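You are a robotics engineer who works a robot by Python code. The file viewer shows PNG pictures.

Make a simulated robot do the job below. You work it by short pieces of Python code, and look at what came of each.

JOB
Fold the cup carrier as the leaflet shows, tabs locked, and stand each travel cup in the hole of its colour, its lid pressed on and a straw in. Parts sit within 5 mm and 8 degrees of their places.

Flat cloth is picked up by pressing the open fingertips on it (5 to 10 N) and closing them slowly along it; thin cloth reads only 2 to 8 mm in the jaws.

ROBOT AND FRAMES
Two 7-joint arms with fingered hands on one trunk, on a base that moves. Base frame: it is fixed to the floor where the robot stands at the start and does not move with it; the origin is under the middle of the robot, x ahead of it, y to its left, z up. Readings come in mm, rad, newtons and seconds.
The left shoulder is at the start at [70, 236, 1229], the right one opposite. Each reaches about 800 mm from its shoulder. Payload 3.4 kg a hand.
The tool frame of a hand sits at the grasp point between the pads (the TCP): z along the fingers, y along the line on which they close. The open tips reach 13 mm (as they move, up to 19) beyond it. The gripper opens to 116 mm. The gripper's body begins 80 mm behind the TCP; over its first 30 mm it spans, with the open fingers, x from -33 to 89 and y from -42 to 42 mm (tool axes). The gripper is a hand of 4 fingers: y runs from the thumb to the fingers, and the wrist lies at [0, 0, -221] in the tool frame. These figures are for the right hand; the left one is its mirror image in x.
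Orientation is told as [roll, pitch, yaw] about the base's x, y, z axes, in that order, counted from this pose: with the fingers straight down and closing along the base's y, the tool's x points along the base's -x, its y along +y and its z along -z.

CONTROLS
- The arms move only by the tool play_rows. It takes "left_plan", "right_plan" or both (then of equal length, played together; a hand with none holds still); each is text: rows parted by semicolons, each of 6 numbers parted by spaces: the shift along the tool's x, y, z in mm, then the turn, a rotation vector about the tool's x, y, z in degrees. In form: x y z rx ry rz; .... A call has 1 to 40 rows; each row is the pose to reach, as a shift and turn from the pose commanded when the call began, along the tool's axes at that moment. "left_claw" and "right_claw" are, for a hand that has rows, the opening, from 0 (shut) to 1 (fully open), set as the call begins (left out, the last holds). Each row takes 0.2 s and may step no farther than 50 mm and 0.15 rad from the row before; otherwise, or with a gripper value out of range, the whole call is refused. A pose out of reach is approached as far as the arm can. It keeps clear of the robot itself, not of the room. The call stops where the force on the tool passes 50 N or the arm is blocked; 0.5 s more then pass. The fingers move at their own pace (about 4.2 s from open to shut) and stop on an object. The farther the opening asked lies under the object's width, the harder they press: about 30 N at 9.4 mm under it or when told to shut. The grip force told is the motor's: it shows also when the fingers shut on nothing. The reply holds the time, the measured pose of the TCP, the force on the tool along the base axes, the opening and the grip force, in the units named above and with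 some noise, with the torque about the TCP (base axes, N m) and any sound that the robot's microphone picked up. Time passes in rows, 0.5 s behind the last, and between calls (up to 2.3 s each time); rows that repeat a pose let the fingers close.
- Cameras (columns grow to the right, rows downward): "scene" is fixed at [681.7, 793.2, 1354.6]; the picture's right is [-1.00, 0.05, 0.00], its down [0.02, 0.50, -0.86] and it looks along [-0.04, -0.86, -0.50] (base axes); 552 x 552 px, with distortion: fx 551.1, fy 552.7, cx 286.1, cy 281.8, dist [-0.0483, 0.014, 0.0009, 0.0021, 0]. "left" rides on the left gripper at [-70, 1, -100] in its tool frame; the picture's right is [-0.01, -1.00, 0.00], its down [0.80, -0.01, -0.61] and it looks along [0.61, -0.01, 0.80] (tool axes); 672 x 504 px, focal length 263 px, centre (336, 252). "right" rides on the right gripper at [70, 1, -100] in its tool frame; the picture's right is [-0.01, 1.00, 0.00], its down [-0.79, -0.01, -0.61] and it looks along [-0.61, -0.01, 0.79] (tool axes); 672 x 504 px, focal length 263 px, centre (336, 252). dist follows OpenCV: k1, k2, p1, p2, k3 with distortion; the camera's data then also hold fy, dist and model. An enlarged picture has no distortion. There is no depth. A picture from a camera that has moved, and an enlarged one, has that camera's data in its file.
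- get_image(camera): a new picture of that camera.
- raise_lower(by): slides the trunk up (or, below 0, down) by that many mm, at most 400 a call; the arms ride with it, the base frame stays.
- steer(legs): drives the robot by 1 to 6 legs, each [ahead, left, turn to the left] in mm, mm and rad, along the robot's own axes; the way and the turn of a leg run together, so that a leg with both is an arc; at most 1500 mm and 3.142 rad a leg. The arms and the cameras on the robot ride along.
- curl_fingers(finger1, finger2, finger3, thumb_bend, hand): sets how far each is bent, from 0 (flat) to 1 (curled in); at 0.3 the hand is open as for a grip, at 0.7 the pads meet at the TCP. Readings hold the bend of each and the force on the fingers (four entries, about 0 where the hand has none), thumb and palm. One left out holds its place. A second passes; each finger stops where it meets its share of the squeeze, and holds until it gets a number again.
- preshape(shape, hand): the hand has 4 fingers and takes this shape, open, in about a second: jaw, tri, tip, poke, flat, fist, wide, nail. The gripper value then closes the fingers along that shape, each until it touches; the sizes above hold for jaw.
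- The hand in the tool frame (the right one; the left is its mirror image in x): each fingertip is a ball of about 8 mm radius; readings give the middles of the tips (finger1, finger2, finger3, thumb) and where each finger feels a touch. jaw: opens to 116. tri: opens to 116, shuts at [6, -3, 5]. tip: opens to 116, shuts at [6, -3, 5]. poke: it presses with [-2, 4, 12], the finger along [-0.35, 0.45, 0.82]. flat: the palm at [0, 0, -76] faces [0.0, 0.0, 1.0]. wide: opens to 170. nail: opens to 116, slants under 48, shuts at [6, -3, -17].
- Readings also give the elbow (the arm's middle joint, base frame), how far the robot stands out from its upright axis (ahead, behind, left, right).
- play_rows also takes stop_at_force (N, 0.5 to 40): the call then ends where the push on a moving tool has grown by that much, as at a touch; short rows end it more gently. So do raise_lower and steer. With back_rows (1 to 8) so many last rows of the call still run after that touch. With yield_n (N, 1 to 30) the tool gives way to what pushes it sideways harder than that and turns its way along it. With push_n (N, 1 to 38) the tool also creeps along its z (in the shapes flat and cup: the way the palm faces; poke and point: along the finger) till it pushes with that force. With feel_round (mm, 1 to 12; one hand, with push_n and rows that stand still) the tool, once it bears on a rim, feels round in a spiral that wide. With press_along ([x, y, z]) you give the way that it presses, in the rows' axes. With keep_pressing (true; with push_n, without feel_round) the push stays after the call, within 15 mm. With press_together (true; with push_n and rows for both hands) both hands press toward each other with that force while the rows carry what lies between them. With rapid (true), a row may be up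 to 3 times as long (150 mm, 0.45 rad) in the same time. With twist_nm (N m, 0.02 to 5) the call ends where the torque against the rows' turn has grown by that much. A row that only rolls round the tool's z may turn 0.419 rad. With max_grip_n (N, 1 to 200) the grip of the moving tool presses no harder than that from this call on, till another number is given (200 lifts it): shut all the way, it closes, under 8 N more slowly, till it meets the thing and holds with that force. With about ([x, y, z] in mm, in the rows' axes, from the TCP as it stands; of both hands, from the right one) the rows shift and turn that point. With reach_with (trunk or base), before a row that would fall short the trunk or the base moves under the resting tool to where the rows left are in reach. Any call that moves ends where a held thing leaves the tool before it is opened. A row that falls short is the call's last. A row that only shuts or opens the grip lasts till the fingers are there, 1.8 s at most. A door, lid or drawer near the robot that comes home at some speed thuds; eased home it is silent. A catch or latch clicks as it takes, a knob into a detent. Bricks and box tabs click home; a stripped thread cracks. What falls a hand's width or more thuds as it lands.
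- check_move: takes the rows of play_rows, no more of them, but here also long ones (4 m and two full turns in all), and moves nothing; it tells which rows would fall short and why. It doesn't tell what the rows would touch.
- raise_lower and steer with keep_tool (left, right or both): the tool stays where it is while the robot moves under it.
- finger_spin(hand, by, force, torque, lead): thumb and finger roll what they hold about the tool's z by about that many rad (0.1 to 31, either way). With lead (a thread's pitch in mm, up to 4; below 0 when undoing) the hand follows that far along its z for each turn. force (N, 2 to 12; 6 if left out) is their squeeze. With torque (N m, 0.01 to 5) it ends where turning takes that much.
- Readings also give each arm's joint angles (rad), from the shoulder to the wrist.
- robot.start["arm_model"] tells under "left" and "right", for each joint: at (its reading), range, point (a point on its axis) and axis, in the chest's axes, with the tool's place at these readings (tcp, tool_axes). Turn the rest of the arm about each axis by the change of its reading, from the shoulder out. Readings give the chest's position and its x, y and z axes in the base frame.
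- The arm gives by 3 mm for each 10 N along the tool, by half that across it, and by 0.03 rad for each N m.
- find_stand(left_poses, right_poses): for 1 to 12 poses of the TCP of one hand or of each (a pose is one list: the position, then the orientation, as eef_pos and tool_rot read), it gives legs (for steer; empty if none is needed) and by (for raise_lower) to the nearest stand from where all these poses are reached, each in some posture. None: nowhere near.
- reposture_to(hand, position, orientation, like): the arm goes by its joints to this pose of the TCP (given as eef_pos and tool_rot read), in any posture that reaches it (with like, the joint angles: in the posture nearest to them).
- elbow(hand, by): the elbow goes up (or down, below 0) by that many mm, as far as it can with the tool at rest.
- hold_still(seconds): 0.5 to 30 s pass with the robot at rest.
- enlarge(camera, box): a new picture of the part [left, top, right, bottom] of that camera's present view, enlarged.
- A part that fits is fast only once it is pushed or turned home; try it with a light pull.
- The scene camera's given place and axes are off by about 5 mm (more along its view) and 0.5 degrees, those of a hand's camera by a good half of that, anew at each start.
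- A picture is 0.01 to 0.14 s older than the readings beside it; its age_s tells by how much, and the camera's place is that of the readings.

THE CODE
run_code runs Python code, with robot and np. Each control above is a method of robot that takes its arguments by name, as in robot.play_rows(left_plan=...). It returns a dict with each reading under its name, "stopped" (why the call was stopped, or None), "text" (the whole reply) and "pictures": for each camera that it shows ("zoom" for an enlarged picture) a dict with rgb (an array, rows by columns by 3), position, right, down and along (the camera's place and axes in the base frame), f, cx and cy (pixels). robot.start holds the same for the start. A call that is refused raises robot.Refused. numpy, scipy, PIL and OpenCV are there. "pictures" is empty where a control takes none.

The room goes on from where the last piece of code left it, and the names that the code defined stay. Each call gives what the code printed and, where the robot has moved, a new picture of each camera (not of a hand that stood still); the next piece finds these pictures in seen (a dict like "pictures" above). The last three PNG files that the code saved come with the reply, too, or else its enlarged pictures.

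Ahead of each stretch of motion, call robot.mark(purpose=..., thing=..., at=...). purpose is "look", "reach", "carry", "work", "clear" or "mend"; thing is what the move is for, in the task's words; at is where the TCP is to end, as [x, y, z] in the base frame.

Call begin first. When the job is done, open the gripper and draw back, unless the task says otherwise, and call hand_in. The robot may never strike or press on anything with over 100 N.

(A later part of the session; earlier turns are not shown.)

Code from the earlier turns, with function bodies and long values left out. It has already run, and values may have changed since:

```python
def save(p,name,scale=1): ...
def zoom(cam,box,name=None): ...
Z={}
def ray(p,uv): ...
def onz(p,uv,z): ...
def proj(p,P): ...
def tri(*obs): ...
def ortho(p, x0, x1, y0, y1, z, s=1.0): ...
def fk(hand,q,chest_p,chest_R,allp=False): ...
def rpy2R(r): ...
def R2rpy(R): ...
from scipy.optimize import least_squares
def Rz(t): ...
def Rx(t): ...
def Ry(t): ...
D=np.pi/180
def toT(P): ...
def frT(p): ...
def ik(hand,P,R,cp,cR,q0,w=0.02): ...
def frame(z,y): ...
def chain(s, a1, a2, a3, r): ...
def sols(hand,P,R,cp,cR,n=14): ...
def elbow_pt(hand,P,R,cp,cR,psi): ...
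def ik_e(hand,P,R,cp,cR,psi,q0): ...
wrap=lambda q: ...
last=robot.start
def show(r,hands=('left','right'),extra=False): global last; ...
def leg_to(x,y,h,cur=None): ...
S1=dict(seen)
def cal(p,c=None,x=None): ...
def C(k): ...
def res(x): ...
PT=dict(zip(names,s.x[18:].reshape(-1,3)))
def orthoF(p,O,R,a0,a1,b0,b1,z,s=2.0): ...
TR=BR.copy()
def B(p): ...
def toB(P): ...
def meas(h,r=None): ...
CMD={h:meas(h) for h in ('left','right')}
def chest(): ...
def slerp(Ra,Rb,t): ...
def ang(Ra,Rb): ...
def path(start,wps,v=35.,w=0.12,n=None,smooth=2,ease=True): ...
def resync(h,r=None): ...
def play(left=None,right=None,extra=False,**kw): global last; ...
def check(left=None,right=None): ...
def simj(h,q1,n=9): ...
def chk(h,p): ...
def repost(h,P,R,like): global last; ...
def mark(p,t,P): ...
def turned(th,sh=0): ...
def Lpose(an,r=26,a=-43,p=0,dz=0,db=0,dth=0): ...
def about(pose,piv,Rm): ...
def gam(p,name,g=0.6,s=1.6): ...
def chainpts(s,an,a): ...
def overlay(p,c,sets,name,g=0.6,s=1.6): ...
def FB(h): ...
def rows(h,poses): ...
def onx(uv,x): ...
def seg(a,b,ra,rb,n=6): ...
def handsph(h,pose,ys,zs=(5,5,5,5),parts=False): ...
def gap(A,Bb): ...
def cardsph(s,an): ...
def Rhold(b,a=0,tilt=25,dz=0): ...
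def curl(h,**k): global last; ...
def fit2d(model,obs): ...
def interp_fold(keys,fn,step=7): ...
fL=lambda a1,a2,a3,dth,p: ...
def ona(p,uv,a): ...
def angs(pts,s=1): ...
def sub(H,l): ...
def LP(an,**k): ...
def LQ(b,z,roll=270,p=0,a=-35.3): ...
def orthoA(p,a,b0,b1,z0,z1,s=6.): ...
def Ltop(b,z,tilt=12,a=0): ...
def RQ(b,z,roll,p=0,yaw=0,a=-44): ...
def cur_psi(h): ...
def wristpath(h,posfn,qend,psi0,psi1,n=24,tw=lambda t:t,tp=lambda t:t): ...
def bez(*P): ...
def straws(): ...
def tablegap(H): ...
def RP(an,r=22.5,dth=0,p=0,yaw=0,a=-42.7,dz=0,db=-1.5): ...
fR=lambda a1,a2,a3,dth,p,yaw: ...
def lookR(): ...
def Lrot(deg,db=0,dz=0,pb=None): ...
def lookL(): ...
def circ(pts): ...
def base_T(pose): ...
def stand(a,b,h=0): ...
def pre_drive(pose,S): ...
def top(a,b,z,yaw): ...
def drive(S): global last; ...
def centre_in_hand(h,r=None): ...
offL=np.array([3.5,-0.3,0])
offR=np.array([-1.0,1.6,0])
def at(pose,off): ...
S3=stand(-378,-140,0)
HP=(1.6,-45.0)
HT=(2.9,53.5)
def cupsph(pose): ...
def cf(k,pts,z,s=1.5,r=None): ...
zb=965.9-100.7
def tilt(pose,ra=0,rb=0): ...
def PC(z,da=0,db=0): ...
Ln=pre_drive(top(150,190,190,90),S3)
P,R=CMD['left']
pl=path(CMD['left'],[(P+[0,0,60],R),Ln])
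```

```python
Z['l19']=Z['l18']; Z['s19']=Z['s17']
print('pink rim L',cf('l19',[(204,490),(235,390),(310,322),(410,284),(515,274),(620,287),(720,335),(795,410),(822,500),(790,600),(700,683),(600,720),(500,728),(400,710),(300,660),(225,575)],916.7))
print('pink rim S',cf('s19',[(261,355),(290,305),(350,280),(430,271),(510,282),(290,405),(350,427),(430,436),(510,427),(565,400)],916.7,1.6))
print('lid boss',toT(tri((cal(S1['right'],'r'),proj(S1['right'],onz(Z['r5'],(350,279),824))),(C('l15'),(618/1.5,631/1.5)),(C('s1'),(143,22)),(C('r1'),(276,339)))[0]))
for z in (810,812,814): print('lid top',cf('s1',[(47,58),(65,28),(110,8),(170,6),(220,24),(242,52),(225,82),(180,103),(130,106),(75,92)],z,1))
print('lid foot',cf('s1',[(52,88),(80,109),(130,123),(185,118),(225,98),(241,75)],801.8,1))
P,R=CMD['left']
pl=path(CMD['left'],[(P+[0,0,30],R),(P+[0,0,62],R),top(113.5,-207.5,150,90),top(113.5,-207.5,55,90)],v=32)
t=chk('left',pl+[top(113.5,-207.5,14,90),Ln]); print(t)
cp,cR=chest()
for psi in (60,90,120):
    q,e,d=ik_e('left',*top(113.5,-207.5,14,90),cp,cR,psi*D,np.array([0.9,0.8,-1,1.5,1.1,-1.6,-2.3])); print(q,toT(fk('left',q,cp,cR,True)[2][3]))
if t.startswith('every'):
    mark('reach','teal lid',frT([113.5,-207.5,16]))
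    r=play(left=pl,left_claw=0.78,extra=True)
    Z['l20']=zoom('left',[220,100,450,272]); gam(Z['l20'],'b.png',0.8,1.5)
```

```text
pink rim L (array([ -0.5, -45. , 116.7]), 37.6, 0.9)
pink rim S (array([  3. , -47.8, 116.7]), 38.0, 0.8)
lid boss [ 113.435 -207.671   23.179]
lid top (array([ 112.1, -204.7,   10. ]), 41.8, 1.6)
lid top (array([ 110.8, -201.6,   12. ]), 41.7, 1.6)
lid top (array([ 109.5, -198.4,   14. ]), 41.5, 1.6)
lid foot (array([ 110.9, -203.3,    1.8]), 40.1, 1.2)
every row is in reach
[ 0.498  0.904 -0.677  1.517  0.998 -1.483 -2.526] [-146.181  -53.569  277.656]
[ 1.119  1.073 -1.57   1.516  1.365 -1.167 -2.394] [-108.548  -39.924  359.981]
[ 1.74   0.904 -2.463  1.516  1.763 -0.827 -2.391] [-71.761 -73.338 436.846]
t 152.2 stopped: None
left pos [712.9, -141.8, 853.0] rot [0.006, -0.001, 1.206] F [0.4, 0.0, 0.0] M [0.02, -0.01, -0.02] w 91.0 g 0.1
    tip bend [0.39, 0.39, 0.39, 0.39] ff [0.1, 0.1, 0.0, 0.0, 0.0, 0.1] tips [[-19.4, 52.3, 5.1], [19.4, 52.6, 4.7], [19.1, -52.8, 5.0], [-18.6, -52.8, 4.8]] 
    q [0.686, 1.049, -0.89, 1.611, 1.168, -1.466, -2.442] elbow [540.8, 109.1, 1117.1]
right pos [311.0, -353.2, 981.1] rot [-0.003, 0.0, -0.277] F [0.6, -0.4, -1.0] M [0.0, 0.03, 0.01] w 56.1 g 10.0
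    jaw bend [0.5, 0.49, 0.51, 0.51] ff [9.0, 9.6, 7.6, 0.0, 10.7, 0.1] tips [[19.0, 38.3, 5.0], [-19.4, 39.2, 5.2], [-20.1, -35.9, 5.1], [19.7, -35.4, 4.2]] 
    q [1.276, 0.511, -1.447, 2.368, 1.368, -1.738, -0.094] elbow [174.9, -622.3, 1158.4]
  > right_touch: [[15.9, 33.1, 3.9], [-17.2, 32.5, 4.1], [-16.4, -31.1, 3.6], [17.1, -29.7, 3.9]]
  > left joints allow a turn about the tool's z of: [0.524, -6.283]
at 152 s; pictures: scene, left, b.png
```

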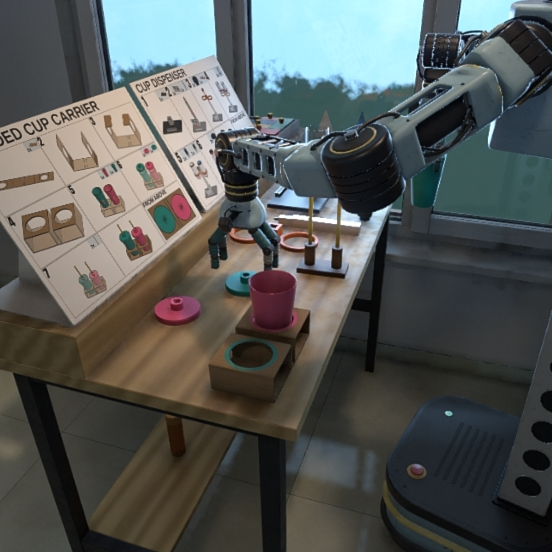

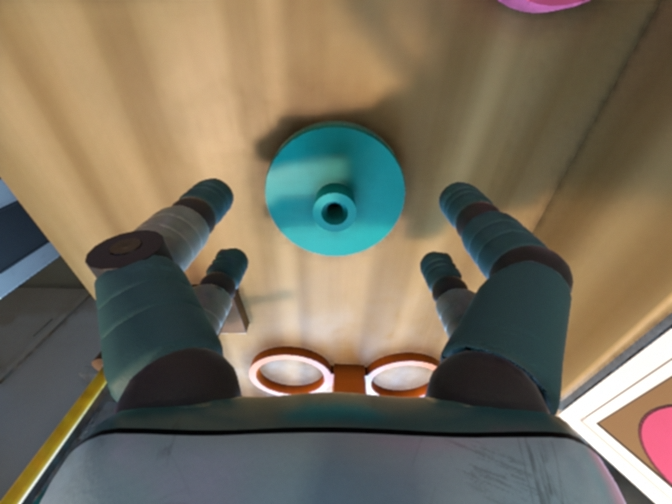

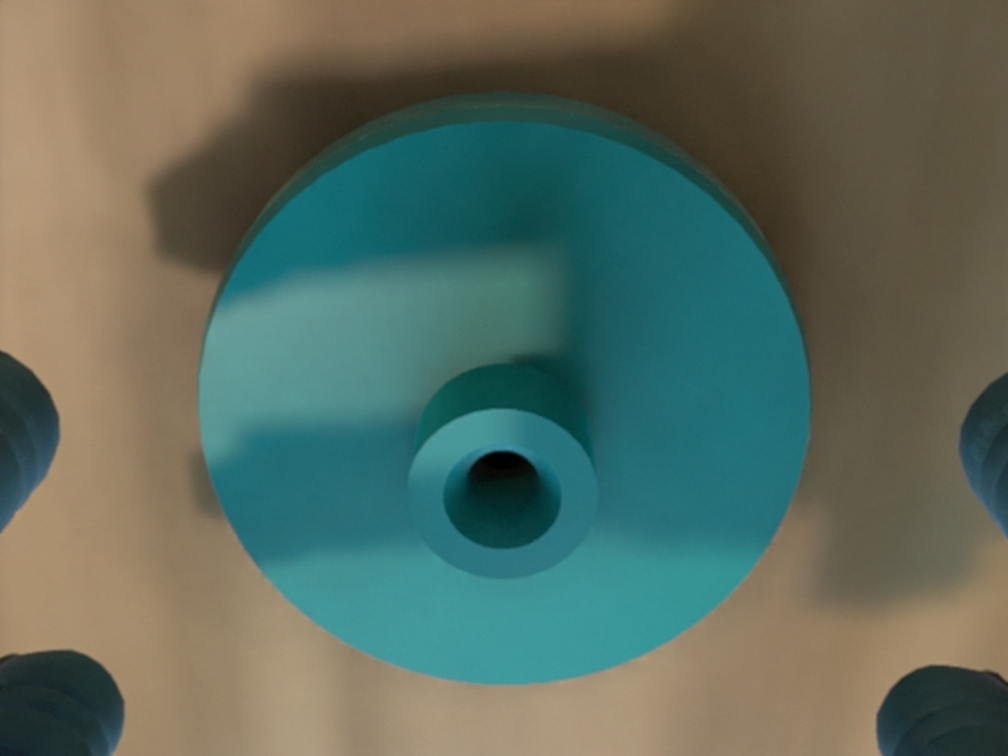

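```python
ltop=[(199,400),(225,285),(300,195),(400,137),(505,121),(610,139),(710,200),(780,290),(810,400),(785,520),(710,615),(610,670),(505,685),(400,668),(300,610),(225,515)]
for z in (810,812): print(cf('l20',ltop,z))
print('foot',cf('l20',[(270,203),(330,145),(410,104),(505,91),(600,105),(680,148),(745,210)],801.8))
print('boss',cf('l20',[(409,492),(440,428),(503,408),(570,432),(598,494),(570,553),(503,578),(437,553)],824))
print('mouth',cf('l20',[(444,495),(503,443),(561,496),(502,549)],824))
c_=cf('l20',ltop,811.5)[0]
def LL(z): return top(c_[0],c_[1]-1.5,z,90)
r=play(left=[LL(42),LL(30),LL(23)])
r=play(left=[LL(z) for z in (21,19,17.5,16,14.5,13,11.5)],stop_at_force=2.5,extra=True)
P,R=meas('left'); print([toT(P+R@t).round(1) for t in last['left_fingertips']],toT(CMD['left'][0]))
```

```text
(array([ 110.4, -206.8,   10. ]), 40.6, 0.3)
(array([ 110.4, -205.8,   12. ]), 40.0, 0.3)
foot (array([ 110.4, -204.4,    1.8]), 40.0, 0.1)
boss (array([ 110.4, -206.5,   24. ]), 11.9, 0.1)
mouth (array([ 110.3, -206.6,   24. ]), 7.4, 0.1)
t 153.5 stopped: None
left pos [710.1, -140.4, 820.1] rot [0.004, 0.0, 1.205] F [0.5, -0.3, -0.2] M [0.01, 0.01, 0.0] w 91.0 g 0.0
right pos [311.0, -353.1, 981.1] rot [-0.003, 0.0, -0.277] F [0.2, -0.9, -0.8] M [-0.02, -0.02, -0.02] w 56.1 g 9.9
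  > right_touch: [[15.8, 32.9, 3.7], [-16.9, 32.6, 3.7], [-14.8, -30.8, 3.7], [17.3, -29.2, 3.8]]
  > left joints allow a turn about the tool's z of: [0.524, -6.283]
t 155.6 stopped: stopped in row 7 (left hand): the force on the tool changed by as much as was asked; the commanded pose now lies on the row's line, as far along as the tool got
left pos [710.0, -140.0, 812.6] rot [0.004, 0.0, 1.207] F [-0.2, 0.6, 0.5] M [-0.03, 0.0, 0.01] w 90.0 g 0.0
    tip bend [0.39, 0.39, 0.39, 0.39] ff [0.1, 0.1, 0.3, 0.0, 0.3, 0.1] tips [[-19.4, 52.3, 5.1], [19.4, 52.6, 4.7], [19.1, -52.8, 5.0], [-17.9, -52.8, 5.2]] 
    q [0.639, 1.004, -0.92, 1.538, 1.124, -1.379, -2.463] elbow [538.4, 102.5, 1104.6]
right pos [311.1, -353.3, 981.0] rot [-0.003, 0.0, -0.277] F [-0.3, -0.1, -0.2] M [0.0, 0.01, -0.02] w 56.1 g 9.8
    jaw bend [0.5, 0.49, 0.51, 0.51] ff [8.5, 9.7, 7.6, 0.1, 10.5, 0.0] tips [[19.0, 38.3, 5.0], [-19.4, 39.2, 5.2], [-20.1, -35.9, 5.1], [19.7, -35.4, 4.2]] 
    q [1.276, 0.511, -1.447, 2.368, 1.37, -1.738, -0.096] elbow [174.9, -622.3, 1158.4]
  > right_touch: [[16.2, 33.0, 4.3], [-16.9, 33.2, 3.4], [-16.1, -30.8, 3.9], [17.2, -30.1, 3.8]]
  > left joints allow a turn about the tool's z of: [0.524, -6.283]
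  > stopped in row 7 (left hand): the force on the tool changed by as much as was asked; the commanded pose now lies on the row's line, as far along as the tool got
[array([  59.2, -187.5,    7.7]), array([  58.8, -226.3,    8.1]), array([ 164.2, -226.1,    7.4]), array([ 164.3, -189.1,    7.2])] [ 111.529 -207.019   12.45 ]
at 156 s; pictures: scene, left
```

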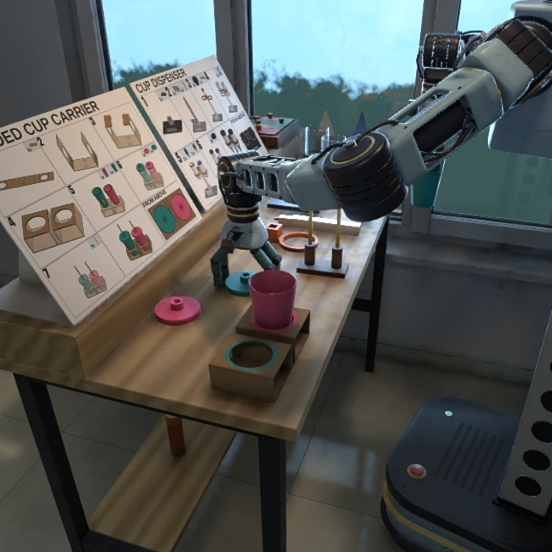

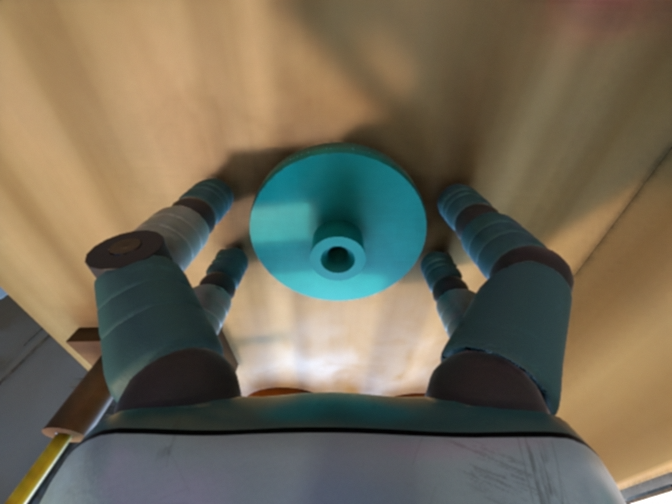

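```python
import inspect
import dis
for c in ['scene','left','right']:
    r=robot.get_image(camera=c)
    p=r['pictures'][c]
    Z[c[0]+'_n0']=p
    gam(p,c+'_n0.png',0.7,1.5)
print(Ln[0], toT(Ln[0]), S3, HT)
print([k for k in PT])
for k in PT: print(k, np.round(toT(PT[k]),1))
```

```text
[ 745.752 -199.071  990.   ] [ 165.867 -249.47   190.   ] [np.float64(276.204431141005), np.float64(96.39586827484716), -0.36302848441482055] (2.9, 53.5)
['pn', 'pf', 'tn', 'tf', 'sfp', 'sft', 'snp', 'snt', 'tc', 'lidT', 'lidP', 'st1', 'st2', 'cupP', 'cupG']
pn [ -50.2 -259.5    2.8]
pf [  48.3 -261.4    2.7]
tn [-49.5 259.7   3.9]
tf [ 49.1 259.4   3.8]
sfp [26.8 -7.4  2.8]
sft [27.   7.3  2.8]
snp [-26.8  -7.3   2.8]
snt [-26.9   7.3   2.8]
tc [-89.9 129.7  -0.6]
lidT [ 113.4 -207.6   23.3]
lidP [197.2 -80.6  24. ]
st1 [ -39.9 -315.5  199.4]
st2 [  15.6 -312.6  199.6]
cupP [ 153.8 -307.4  112.9]
cupG [  -7.7 -880.8  108.8]
at 156 s; pictures: scene_n0.png, left_n0.png, right_n0.png
```

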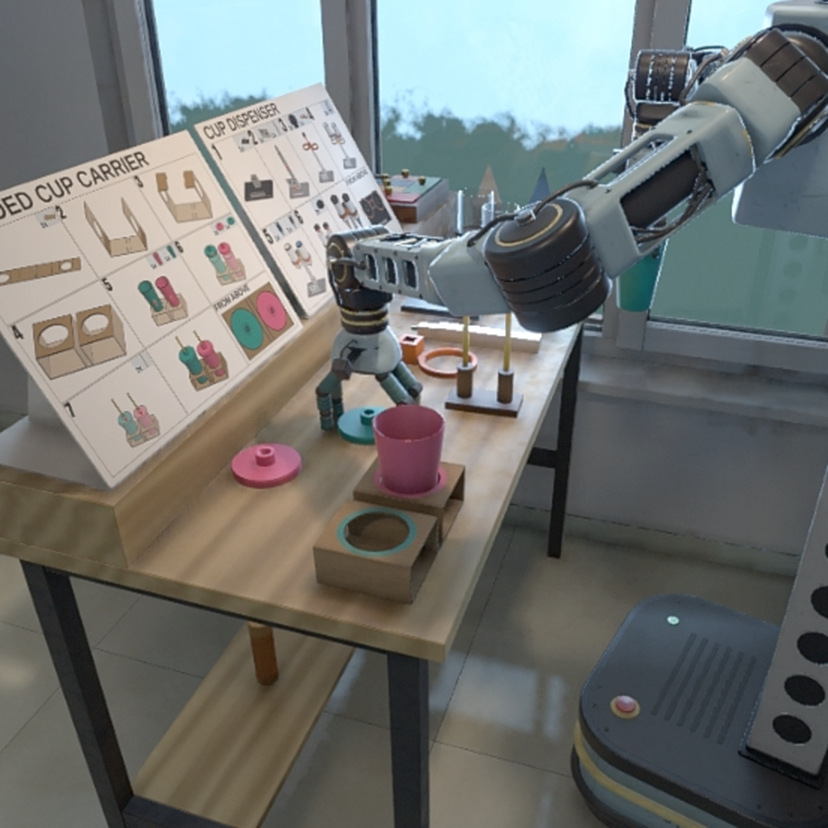

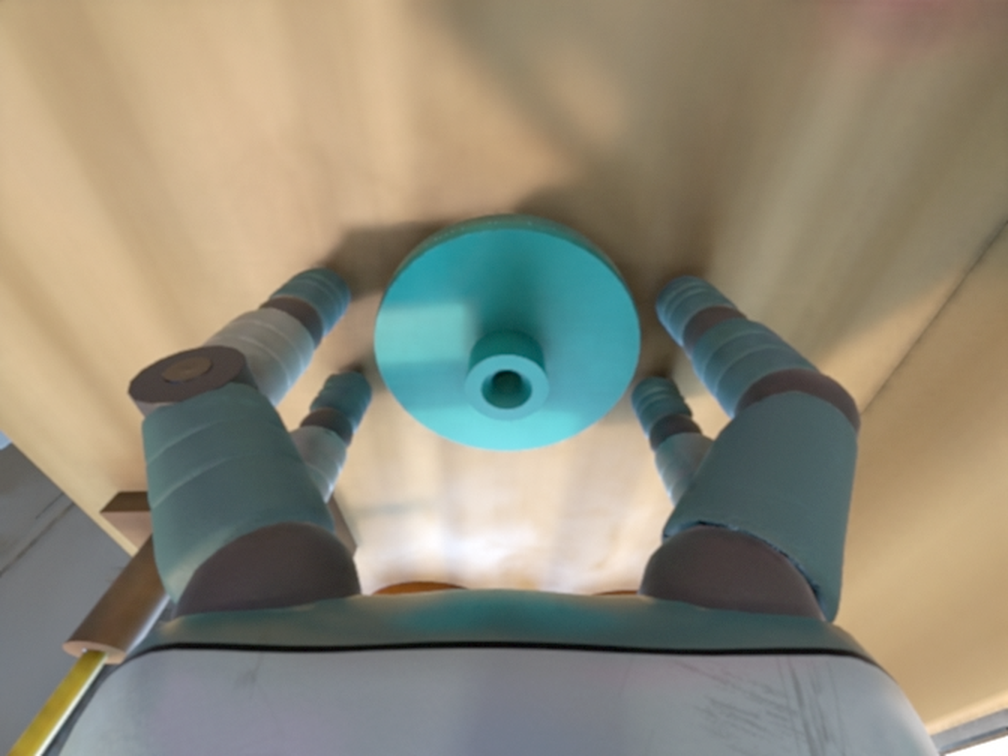

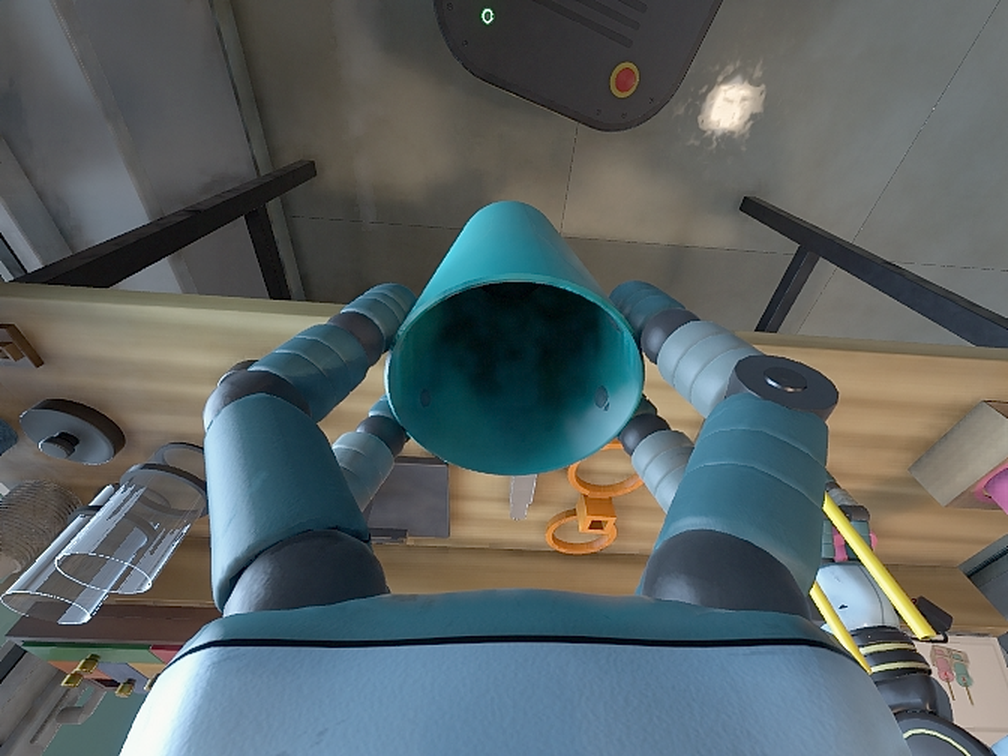

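```python
mark('reach','teal lid',CMD['left'][0])
p0=CMD['left']
p1=(p0[0]+np.array([0,0,0.5]),p0[1])
r=play(left=[p1]*5,left_claw=0.4,max_grip_n=15)
print(last['left_fingertips'], last.get('left_touch'), last['left_finger forces'])
print(centre_in_hand('left'))
```

```text
t 157.9 stopped: None
left pos [709.9, -139.9, 813.1] rot [0.004, 0.0, 1.207] F [-0.3, 0.5, 2.3] M [-0.07, -0.02, 0.04] w 66.9 g 15.0
right pos [310.9, -353.2, 981.1] rot [-0.003, 0.0, -0.277] F [-0.4, 0.4, -0.3] M [0.04, -0.01, 0.04] w 56.1 g 10.0
  > left_mean force: [0.5, -0.4, 2.15]
  > left_touch: [[-16.8, 36.9, 4.7], [16.1, 39.1, 4.7], [16.9, -39.1, 4.2], [-15.9, -37.2, 3.9]]
  > right_mean force: [0.21, -0.02, -0.58]
  > right_touch: [[16.3, 33.4, 3.9], [-17.0, 33.5, 4.0], [-15.7, -30.4, 4.0], [17.1, -30.2, 4.2]]
  > left joints allow a turn about the tool's z of: [0.524, -6.283]
[[-18.9, 41.6, 4.3], [18.2, 44.0, 4.9], [18.9, -43.2, 5.8], [-18.9, -41.2, 4.0]] [[-16.8, 36.9, 4.7], [16.1, 39.1, 4.7], [16.9, -39.1, 4.2], [-15.9, -37.2, 3.9]] [13.1, 13.6, 15.0, 0.1, 13.4, 0.0]
(array([2.323, 0.237, 4.75 ]), np.float64(46.52311760586364))
at 158 s; pictures: scene, left
```

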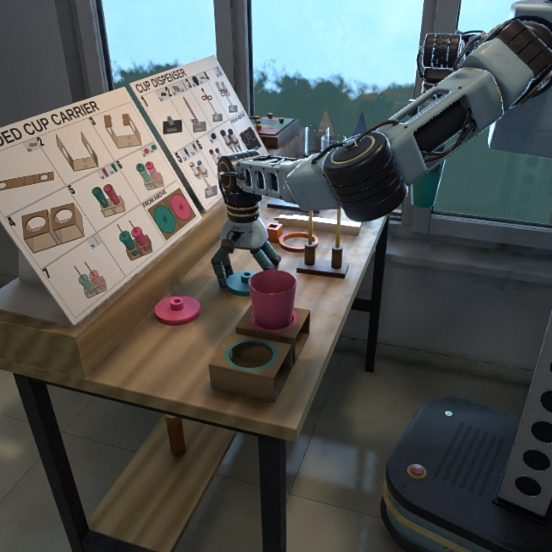

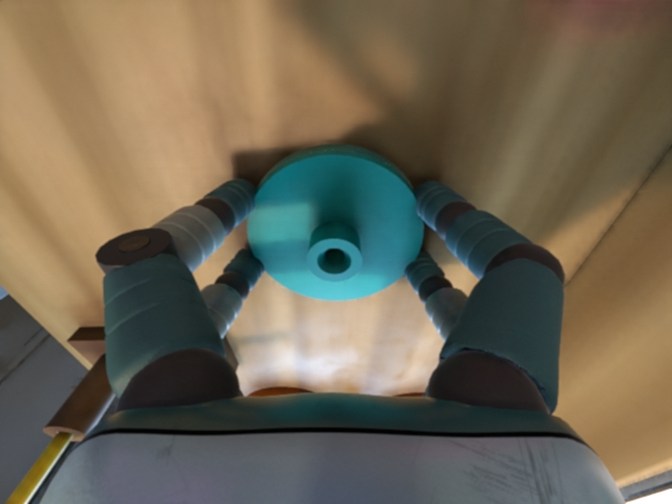

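```python
Z['l_lidT0']=seen['left']
offL=np.array([2.3,0.2,0.]); zgL=toT(np.array(last['left_eef_pos']))[2]
print(zgL)
p0=CMD['left']
up=(p0[0]+np.array([0,0,60.]),p0[1])
pl=path(p0,[up,Ln],v=30)
print(len(pl),chk('left',pl))
mark('carry','teal lid',Ln[0])
r=play(left=pl)
print(centre_in_hand('left'), last['left_fingertips'])
```

```text
13.100000000000023
8 every row is in reach
t 160.1 stopped: None
left pos [744.2, -198.6, 991.9] rot [0.0, -0.002, 0.95] F [-0.7, -0.7, 0.0] M [0.02, -0.03, 0.0] w 66.7 g 14.8
right pos [311.0, -353.2, 981.1] rot [-0.003, 0.0, -0.277] F [0.5, -0.2, -0.5] M [0.01, 0.01, 0.01] w 56.1 g 9.6
  > left_touch: [[-17.0, 37.0, 5.2], [16.9, 39.0, 5.9], [17.7, -38.2, 5.3], [-17.7, -36.3, 3.6]]
  > right_touch: [[16.3, 33.3, 3.8], [-17.0, 33.1, 4.6], [-16.6, -31.7, 3.8], [17.2, -30.0, 4.3]]
  > left joints allow a turn about the tool's z of: [0.349, -5.76]
(array([ 1.764, -0.018,  4.725]), np.float64(46.27081087326795)) [[-18.9, 41.6, 4.3], [18.8, 42.8, 4.8], [18.9, -43.2, 5.8], [-18.9, -41.2, 4.0]]
at 160 s; pictures: scene, left
```

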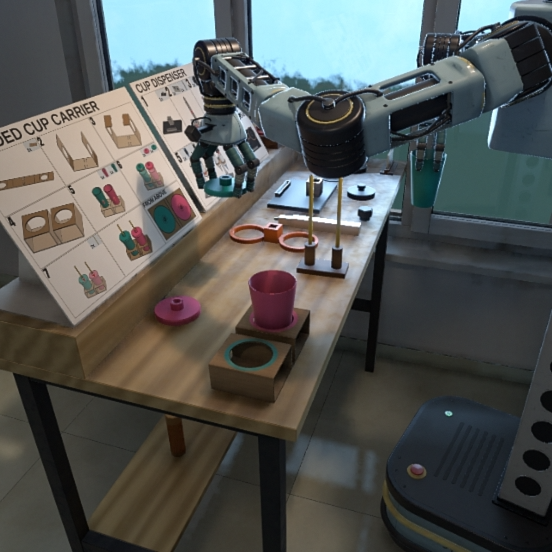

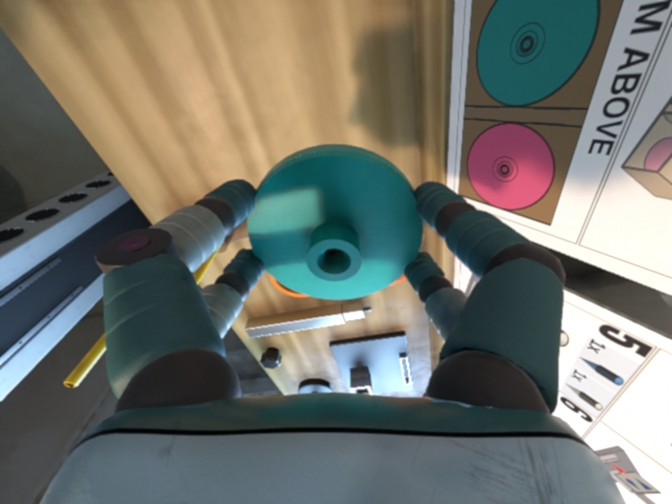

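```python
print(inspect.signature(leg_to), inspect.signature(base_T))
try:
    lg=leg_to(S3,last)
except Exception as e:
    print(e); lg=leg_to(S3)
print(lg)
x0,y0,h0=last['robot x, y, heading']
def Rz2(t): return np.array([[np.cos(t),-np.sin(t),0],[np.sin(t),np.cos(t),0],[0,0,1]])
for s in np.linspace(0,1,11):
    # straight-line + arc alternatives
    h=h0+(S3[2]-h0)*s
    o=np.array([x0+(S3[0]-x0)*s,y0+(S3[1]-y0)*s,0])
    out=[]
    for k in ['right_eef_pos','left_eef_pos','left_elbow']:
        P=Rz2(h)@Rz2(-h0)@(np.array(last[k])-[x0,y0,0])+o
        out.append(np.round(toT(P)))
    print(round(s,1),*out)
```

```text
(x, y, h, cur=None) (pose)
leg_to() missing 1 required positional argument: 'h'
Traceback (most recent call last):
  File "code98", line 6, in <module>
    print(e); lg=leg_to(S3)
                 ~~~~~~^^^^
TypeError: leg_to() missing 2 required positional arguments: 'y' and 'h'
at 160 s; pictures: none, as the robot has not moved
```

```python
lg=leg_to(*S3)
print(lg)
x0,y0,h0=last['robot x, y, heading']
def Rz2(t): return np.array([[np.cos(t),-np.sin(t),0],[np.sin(t),np.cos(t),0],[0,0,1]])
o=np.array([x0,y0,0.]);h=h0
N=100
for i in range(N+1):
    if i%10==0:
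        out=[]
        for k in ['right_eef_pos','left_eef_pos','left_elbow']:
            P=Rz2(h)@Rz2(-h0)@(np.array(last[k])-[x0,y0,0])+o
            out.append(np.round(toT(P)))
        print(i,np.round(toT(o)),*out)
    o=o+Rz2(h+lg[2]/N/2)@np.array([lg[0],lg[1],0])/N; h+=lg[2]/N
```

```text
[12.9, 297.7, 0.26]
0 [-429. -433. -800.] [-186. -548.  181.] [ 164. -250.  192.] [-80. -78. 349.]
10 [-421. -404. -800.] [-174. -513.  181.] [ 168. -206.  192.] [-81. -40. 349.]
20 [-413. -375. -800.] [-164. -478.  181.] [ 170. -162.  192.] [-82.  -3. 349.]
30 [-406. -346. -800.] [-154. -442.  181.] [ 172. -118.  192.] [-85.  35. 349.]
40 [-400. -317. -800.] [-146. -407.  181.] [172. -74. 192.] [-89.  72. 349.]
50 [-394. -288. -800.] [-138. -371.  181.] [171. -30. 192.] [-94. 109. 349.]
60 [-389. -259. -800.] [-131. -335.  181.] [168.  14. 192.] [-99. 146. 349.]
70 [-385. -229. -800.] [-125. -298.  181.] [165.  58. 192.] [-106.  183.  349.]
80 [-382. -199. -800.] [-120. -262.  181.] [161. 102. 192.] [-113.  220.  349.]
90 [-380. -170. -800.] [-116. -225.  181.] [155. 146. 192.] [-122.  257.  349.]
100 [-378. -140. -800.] [-113. -189.  181.] [148. 190. 192.] [-131.  293.  349.]
at 160 s; pictures: none, as the robot has not moved
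```

```python
mark('carry','teal travel cup to the teal hole',frT([HT[0],HT[1],166]))
drive(S3)
print(last['robot x, y, heading'], toT(np.array(last['right_eef_pos'])), toT(np.array(last['left_eef_pos'])), last['right_joint angles'], last['left_joint angles'])
```

```text
t 163.2 stopped: None
left pos [888.6, 205.2, 990.4] rot [0.002, -0.002, 1.194] F [0.8, -1.3, 1.1] M [0.03, 0.02, 0.0] w 66.5 g 15.3
    tip bend [0.47, 0.46, 0.46, 0.48] ff [13.2, 13.3, 14.1, 0.0, 13.3, 0.1] tips [[-18.9, 41.6, 4.3], [18.8, 42.8, 4.8], [19.4, -42.4, 3.9], [-18.9, -41.2, 4.0]] 
    q [1.04, 0.88, -0.85, 1.487, 1.204, -1.819, -2.7] elbow [663.2, 405.1, 1150.5]
right pos [506.7, -49.6, 981.6] rot [-0.002, -0.001, -0.033] F [0.2, 0.4, -1.4] M [-0.02, -0.03, 0.0] w 56.1 g 9.9
    jaw bend [0.5, 0.49, 0.51, 0.51] ff [8.8, 9.7, 7.6, 0.1, 10.8, 0.0] tips [[19.0, 38.3, 5.0], [-19.4, 39.2, 5.2], [-20.1, -35.9, 5.1], [19.7, -35.4, 4.2]] 
    q [1.276, 0.511, -1.447, 2.368, 1.368, -1.738, -0.094] elbow [439.1, -343.8, 1158.7]
  > left_touch: [[-17.4, 37.9, 4.5], [17.1, 38.8, 6.0], [17.2, -37.6, 5.0], [-17.0, -37.4, 4.6]]
  > right_touch: [[16.1, 32.7, 4.4], [-16.6, 33.3, 3.3], [-15.9, -31.3, 4.1], [16.4, -29.3, 4.2]]
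[275.3, 92.5, -0.383] [np.float64(276.204431141005), np.float64(96.39586827484716), -0.36302848441482055]
[275.3, 92.5, -0.383] [-110.683 -194.63   181.6  ] [155.846 179.179 190.4  ] [1.276, 0.511, -1.447, 2.368, 1.368, -1.738, -0.094] [1.04, 0.88, -0.85, 1.487, 1.204, -1.819, -2.7]
at 163 s; pictures: scene, right, left
```

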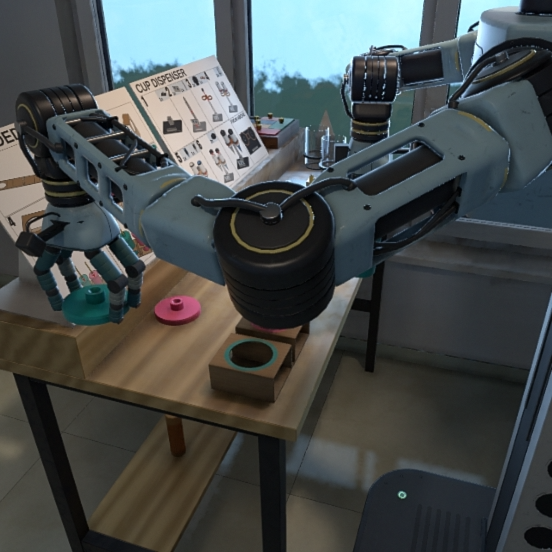

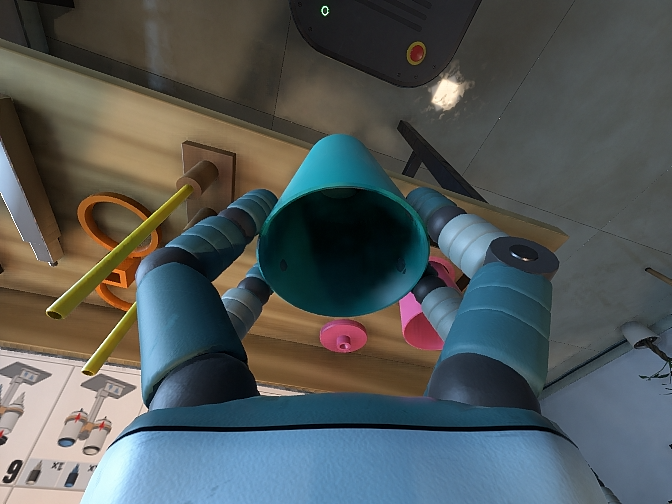

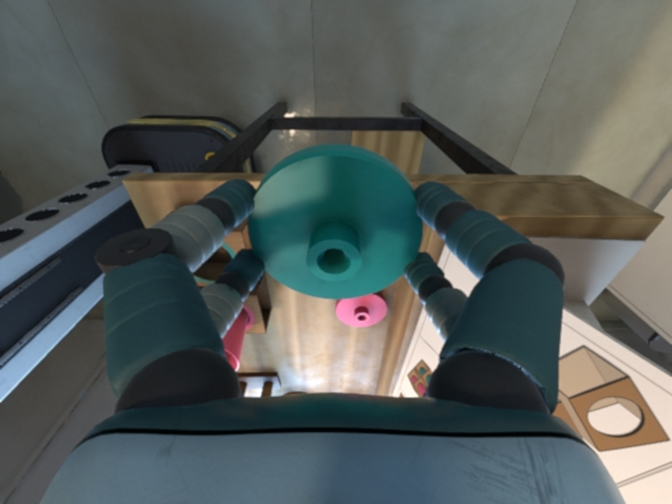

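```python
print(offR, centre_in_hand('right'))
hov=at(top(HT[0]-1.2,HT[1],166,90),np.array(offR,float))
print(toT(hov[0]))
pr=path(CMD['right'],[top(-108,-50,178,45),top(-75,35,174,70),hov],v=28,w=0.12)
print(len(pr),chk('right',pr))
for p in pr:
    t=toT(p[0]); print(np.round(t), round(np.hypot(t[0]-1,t[1]+47)))
```

```text
[-1.   1.6  0. ] (array([-0.863,  1.368,  4.875]), np.float64(42.03296920371072))
[  3.3  52.5 166. ]
13 right hand would fall short: row 12, 13 (row 12: the arm would meet the robot's body; short by 4.0 mm and 0.017 rad; no clear posture reaches the last pose from here; it does with the base 100.0 mm ahead and 0.0 to the left; it does with the tool turned by [-0.087, -0.244, 0.0] rad about the base axes; with reach_with the robot looks for a place from which the rows are in reach)
[-110. -181.  181.] 174
[-110. -153.  181.] 153
[-109. -125.  180.] 135
[-108.  -97.  179.] 120
[-106.  -70.  178.] 109
[-102.  -42.  177.] 103
[-95. -16. 176.] 101
[-85.   7. 175.] 101
[-71.  25. 174.] 102
[-51.  38. 172.] 100
[-26.  46. 169.] 97
[ -6.  50. 167.] 98
[  3.  53. 166.] 100
at 163 s; pictures: scene
```

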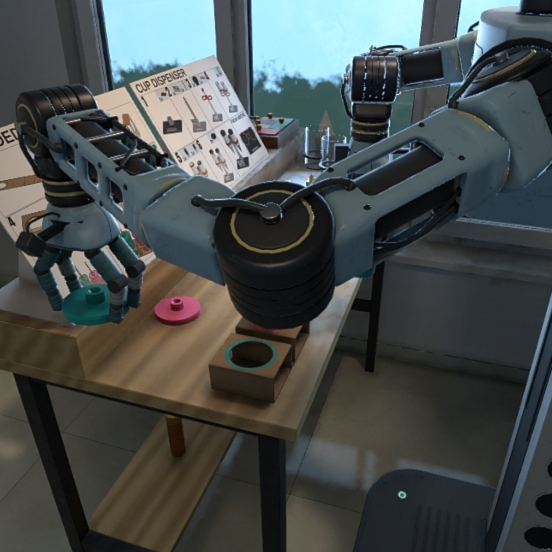

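```python
low=at(top(HT[0]-1.2,HT[1],104,90),np.array(offR,float))
for tgt in [top(155,200,190,90),top(150,220,190,90),top(140,240,190,90)]:
    pl=path(CMD['left'],[tgt],n=8)
    pr2=pr+path(hov,[low],n=3)
    pl=pl+[pl[-1]]*(len(pr2)-len(pl))
    check(left=pl,right=pr2)
```

```text
right hand would fall short: row 12, 13, 14, 15, 16 (row 12: the arm would meet the robot's body; short by 4.0 mm and 0.017 rad; no clear posture reaches the last pose from here; it does with the base 71.0 mm ahead and 71.0 to the left; it does with the tool turned by [0.244, 0.105, 0.0] rad about the base axes; with reach_with the robot looks for a place from which the rows are in reach)
left fingertips at the last pose, as now bent (base frame): [[862.0, 258.0, 985.0], [848.0, 223.0, 985.0], [928.0, 192.0, 987.0], [940.0, 228.0, 987.0]]
right fingertips at the last pose, as now bent (base frame): [[658.0, 136.0, 899.0], [671.0, 172.0, 899.0], [741.0, 146.0, 899.0], [727.0, 110.0, 900.0]]
right hand would fall short: row 12, 13, 14, 15, 16 (row 12: the arm would meet the robot's body; short by 4.0 mm and 0.017 rad; no clear posture reaches the last pose from here; it does with the base 71.0 mm ahead and 71.0 to the left; it does with the tool turned by [0.244, 0.105, 0.0] rad about the base axes; with reach_with the robot looks for a place from which the rows are in reach)
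left fingertips at the last pose, as now bent (base frame): [[865.0, 278.0, 985.0], [850.0, 243.0, 985.0], [931.0, 213.0, 986.0], [942.0, 249.0, 986.0]]
right fingertips at the last pose, as now bent (base frame): [[658.0, 136.0, 899.0], [671.0, 172.0, 899.0], [741.0, 146.0, 899.0], [727.0, 110.0, 900.0]]
right hand would fall short: row 12, 13, 14, 15, 16 (row 12: the arm would meet the robot's body; short by 4.0 mm and 0.017 rad; no clear posture reaches the last pose from here; it does with the base 71.0 mm ahead and 71.0 to the left; it does with the tool turned by [0.244, 0.105, 0.0] rad about the base axes; with reach_with the robot looks for a place from which the rows are in reach)
left fingertips at the last pose, as now bent (base frame): [[863.0, 301.0, 985.0], [848.0, 265.0, 985.0], [928.0, 235.0, 986.0], [940.0, 271.0, 986.0]]
right fingertips at the last pose, as now bent (base frame): [[658.0, 136.0, 899.0], [671.0, 172.0, 899.0], [741.0, 146.0, 899.0], [727.0, 110.0, 900.0]]
at 163 s; pictures: scene
```

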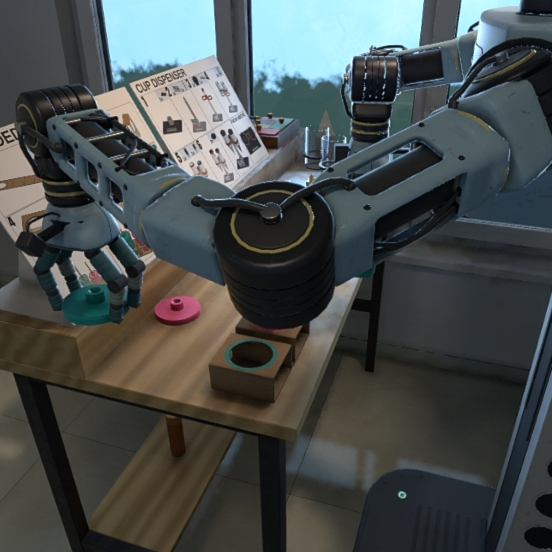

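```python
pl=path(CMD['left'],[top(0,-100,190,90),top(-110,-190,190,90)],v=25)
t=chk('left',pl); print(t); print([np.round(toT(p[0]))[:2] for p in pl])
for tg in [top(3,53,166,60),top(3,53,166,30),top(3,53,60,90),top(-60,110,166,90),top(-150,130,166,70),top(60,20,166,90)]:
    pr=path(CMD['right'],[top(-108,-50,178,45),tg],v=15,w=0.12)
    t=chk('right',pr)
    import re
    m=re.search(r'\(row (\d+)',t)
    print(np.round(toT(tg[0])),len(pr),np.round(toT(pr[int(m.group(1))-1][0])) if m else '',t[:400])
```

```text
left hand would fall short: row 17, 18, 19, 20 (row 17: the arm would meet the other arm; short by 18.0 mm and 0.0 rad; the last pose is in reach with the trunk moved by -250.0 mm; with reach_with the robot looks for a place from which the rows are in reach)
[array([150., 168.]), array([138., 147.]), array([126., 125.]), array([114., 104.]), array([102.,  82.]), array([90., 61.]), array([78., 39.]), array([65., 17.]), array([53., -4.]), array([ 40., -25.]), array([ 27., -46.]), array([ 13., -66.]), array([ -1., -86.]), array([ -17., -106.]), array([ -34., -124.]), array([ -51., -142.]), array([ -70., -157.]), array([ -89., -173.]), array([-103., -185.]), array([-110., -190.])]
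[  3.  53. 166.] 21 [  3.  53. 166.] right hand would fall short: row 21 (row 21: joint 2 at its end (1 is at the shoulder); short by 6.0 mm and 0.017 rad; no clear posture reaches the last pose from here; it does with the base 71.0 mm ahead and 71.0 to the left; it does with the tool turned by [0.262, -0.035, 0.0] rad about the base axes; with reach_with the robot looks for a place from which the rows are in reach)
[  3.  53. 166.] 21 [  3.  53. 166.] right hand would fall short: row 21 (row 21: joint 2 at its end (1 is at the shoulder); short by 6.0 mm and 0.0 rad; no clear posture reaches the last pose from here; it does with the base 71.0 mm ahead and 71.0 to the left; it does with the tool turned by [0.262, 0.035, 0.0] rad about the base axes; with reach_with the robot looks for a place from which the rows are in reach)
[ 3. 53. 60.] 24 [-6. 45. 70.] right hand would fall short: row 22, 23, 24 (row 22: the arm would meet the robot's body; short by 10.0 mm and 0.035 rad; no clear posture reaches the last pose from here; it does with the base 71.0 mm ahead and 71.0 to the left; it does with the tool turned by [0.244, -0.087, 0.0] rad about the base axes; with reach_with the robot looks for a place from which the rows are in reach)
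[-60. 110. 166.] 23 [-73.  67. 169.] right hand would fall short: row 19, 20, 21, 22, 23 (row 19: joint 2 at its end (1 is at the shoulder); short by 14.0 mm and 0.07 rad; no clear posture reaches the last pose from here; it does with the base 71.0 mm ahead and 71.0 to the left; it does with the tool turned by [0.244, -0.087, 0.0] rad about the base axes; with reach_with the robot looks for a place from which the rows are in reach)
[-150.  130.  166.] 24 [-133.   58.  171.] right hand would fall short: row 18, 19, 20, 21, 22, 23, 24 (row 18: the arm would meet the robot's body; short by 12.0 mm and 0.035 rad; no clear posture reaches the last pose from here; it does with the base 0.0 mm ahead and 100.0 to the left; it does with the tool turned by [0.524, 0.035, 0.0] rad about the base axes; with reach_with the robot looks for a place from which the rows are in reach)
[ 60.  20. 166.] 23  every row is in reach
at 163 s; pictures: scene
```

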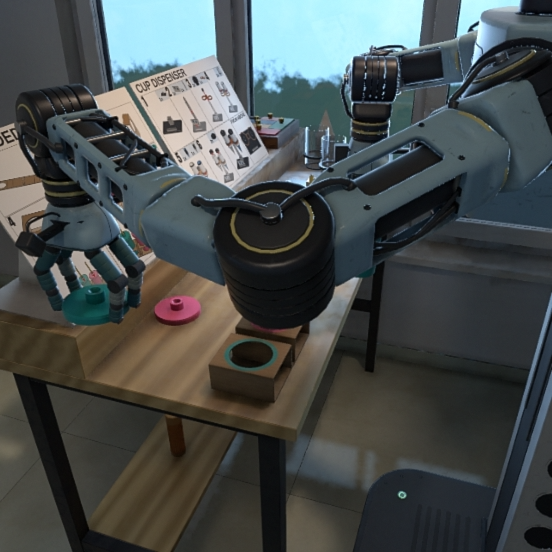

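```python
S4=stand(-374,-114,0)
mark('carry','teal travel cup to the teal hole',hov[0])
drive(S4)
pr=path(CMD['right'],[top(-108,-50,178,45),top(-75,35,174,70),hov],v=28,w=0.12)
print(chk('right',pr+path(hov,[low],n=4)))
print(toT(np.r_[last['robot x, y, heading'][:2],800]))
```

```text
t 164.9 stopped: None
left pos [898.4, 243.4, 991.3] rot [-0.002, -0.001, 1.215] F [0.6, 0.2, 0.6] M [0.0, 0.02, -0.02] w 67.1 g 14.4
    tip bend [0.47, 0.46, 0.46, 0.48] ff [13.0, 14.1, 14.9, 0.0, 15.4, 0.0] tips [[-18.9, 41.6, 4.3], [19.4, 43.5, 4.9], [19.4, -42.4, 3.9], [-17.7, -41.1, 4.7]] 
    q [1.04, 0.88, -0.85, 1.487, 1.204, -1.819, -2.7] elbow [670.0, 437.7, 1146.3]
right pos [522.5, -18.9, 980.7] rot [0.0, -0.002, -0.013] F [0.8, 0.1, -0.1] M [0.02, 0.02, -0.03] w 56.1 g 10.7
    jaw bend [0.5, 0.49, 0.51, 0.51] ff [8.5, 9.9, 7.6, 0.0, 10.7, 0.0] tips [[19.0, 38.3, 5.0], [-19.4, 39.2, 5.2], [-20.1, -35.9, 5.1], [19.7, -35.4, 4.2]] 
    q [1.276, 0.511, -1.447, 2.368, 1.368, -1.738, -0.094] elbow [460.0, -314.6, 1159.0]
  > left_touch: [[-17.7, 38.2, 4.7], [17.8, 39.1, 6.6], [16.6, -37.8, 5.2], [-15.6, -36.7, 3.4]]
  > right_touch: [[15.6, 33.0, 3.7], [-17.2, 33.6, 3.9], [-15.5, -31.5, 4.3], [17.4, -29.9, 4.1]]
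[287.6, 115.8, -0.354] [np.float64(289.1765148692006), np.float64(119.28090801151099), -0.36302848441482055]
every row is in reach
[-374.238 -117.814    0.   ]
at 165 s; pictures: scene, right, left
```

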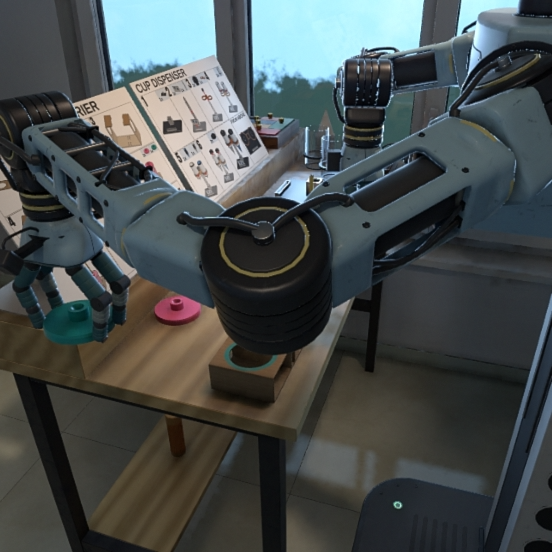

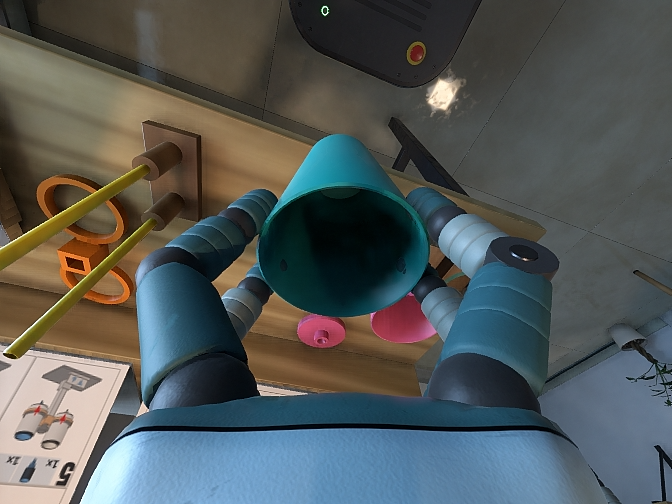

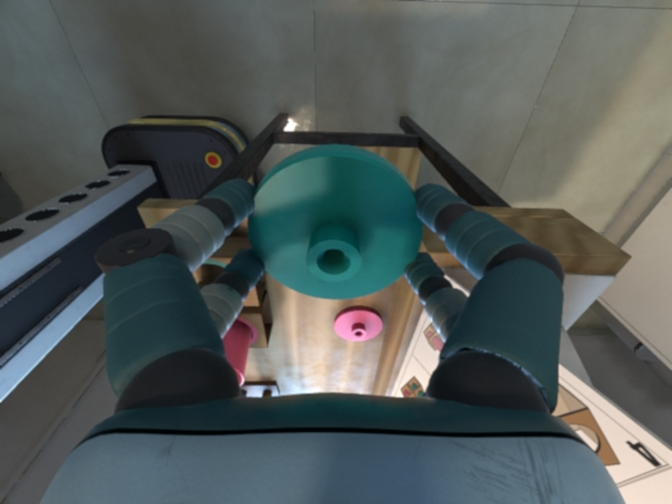

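```python
Z['r_st_a']=seen['right']; Z['l_lp_a']=seen['left']
r=play(right=pr)
print(toT(np.array(last['right_eef_pos'])), last['right_joint angles'])
p=robot.get_image(camera='right')['pictures']['right']; Z['r_th']=p
z=zoom('right',[256,90,416,210]); Z['r_thz']=z
gam(z,'z.png',0.6,1.5)
```

```text
t 168.0 stopped: None
left pos [898.7, 243.9, 991.0] rot [-0.002, -0.001, 1.215] F [-0.7, -0.4, 0.7] M [-0.02, 0.02, 0.0] w 67.1 g 15.0
right pos [702.6, 141.8, 966.4] rot [0.004, 0.002, 1.208] F [-0.1, -0.4, -0.6] M [0.02, -0.02, 0.06] w 56.1 g 9.8
  > left_touch: [[-17.1, 36.4, 5.2], [16.5, 38.6, 6.4], [17.4, -37.6, 5.3], [-16.4, -37.2, 4.4]]
  > right_touch: [[16.2, 33.3, 3.8], [-16.8, 32.7, 3.7], [-15.6, -31.6, 4.1], [17.2, -30.1, 4.1]]
  > right joints allow a turn about the tool's z of: [4.712, -1.222]
[  4.482  53.861 166.4  ] [1.393, -0.272, -1.518, 1.22, 1.375, -1.606, -1.653]
at 168 s; pictures: scene, right, z.png
```

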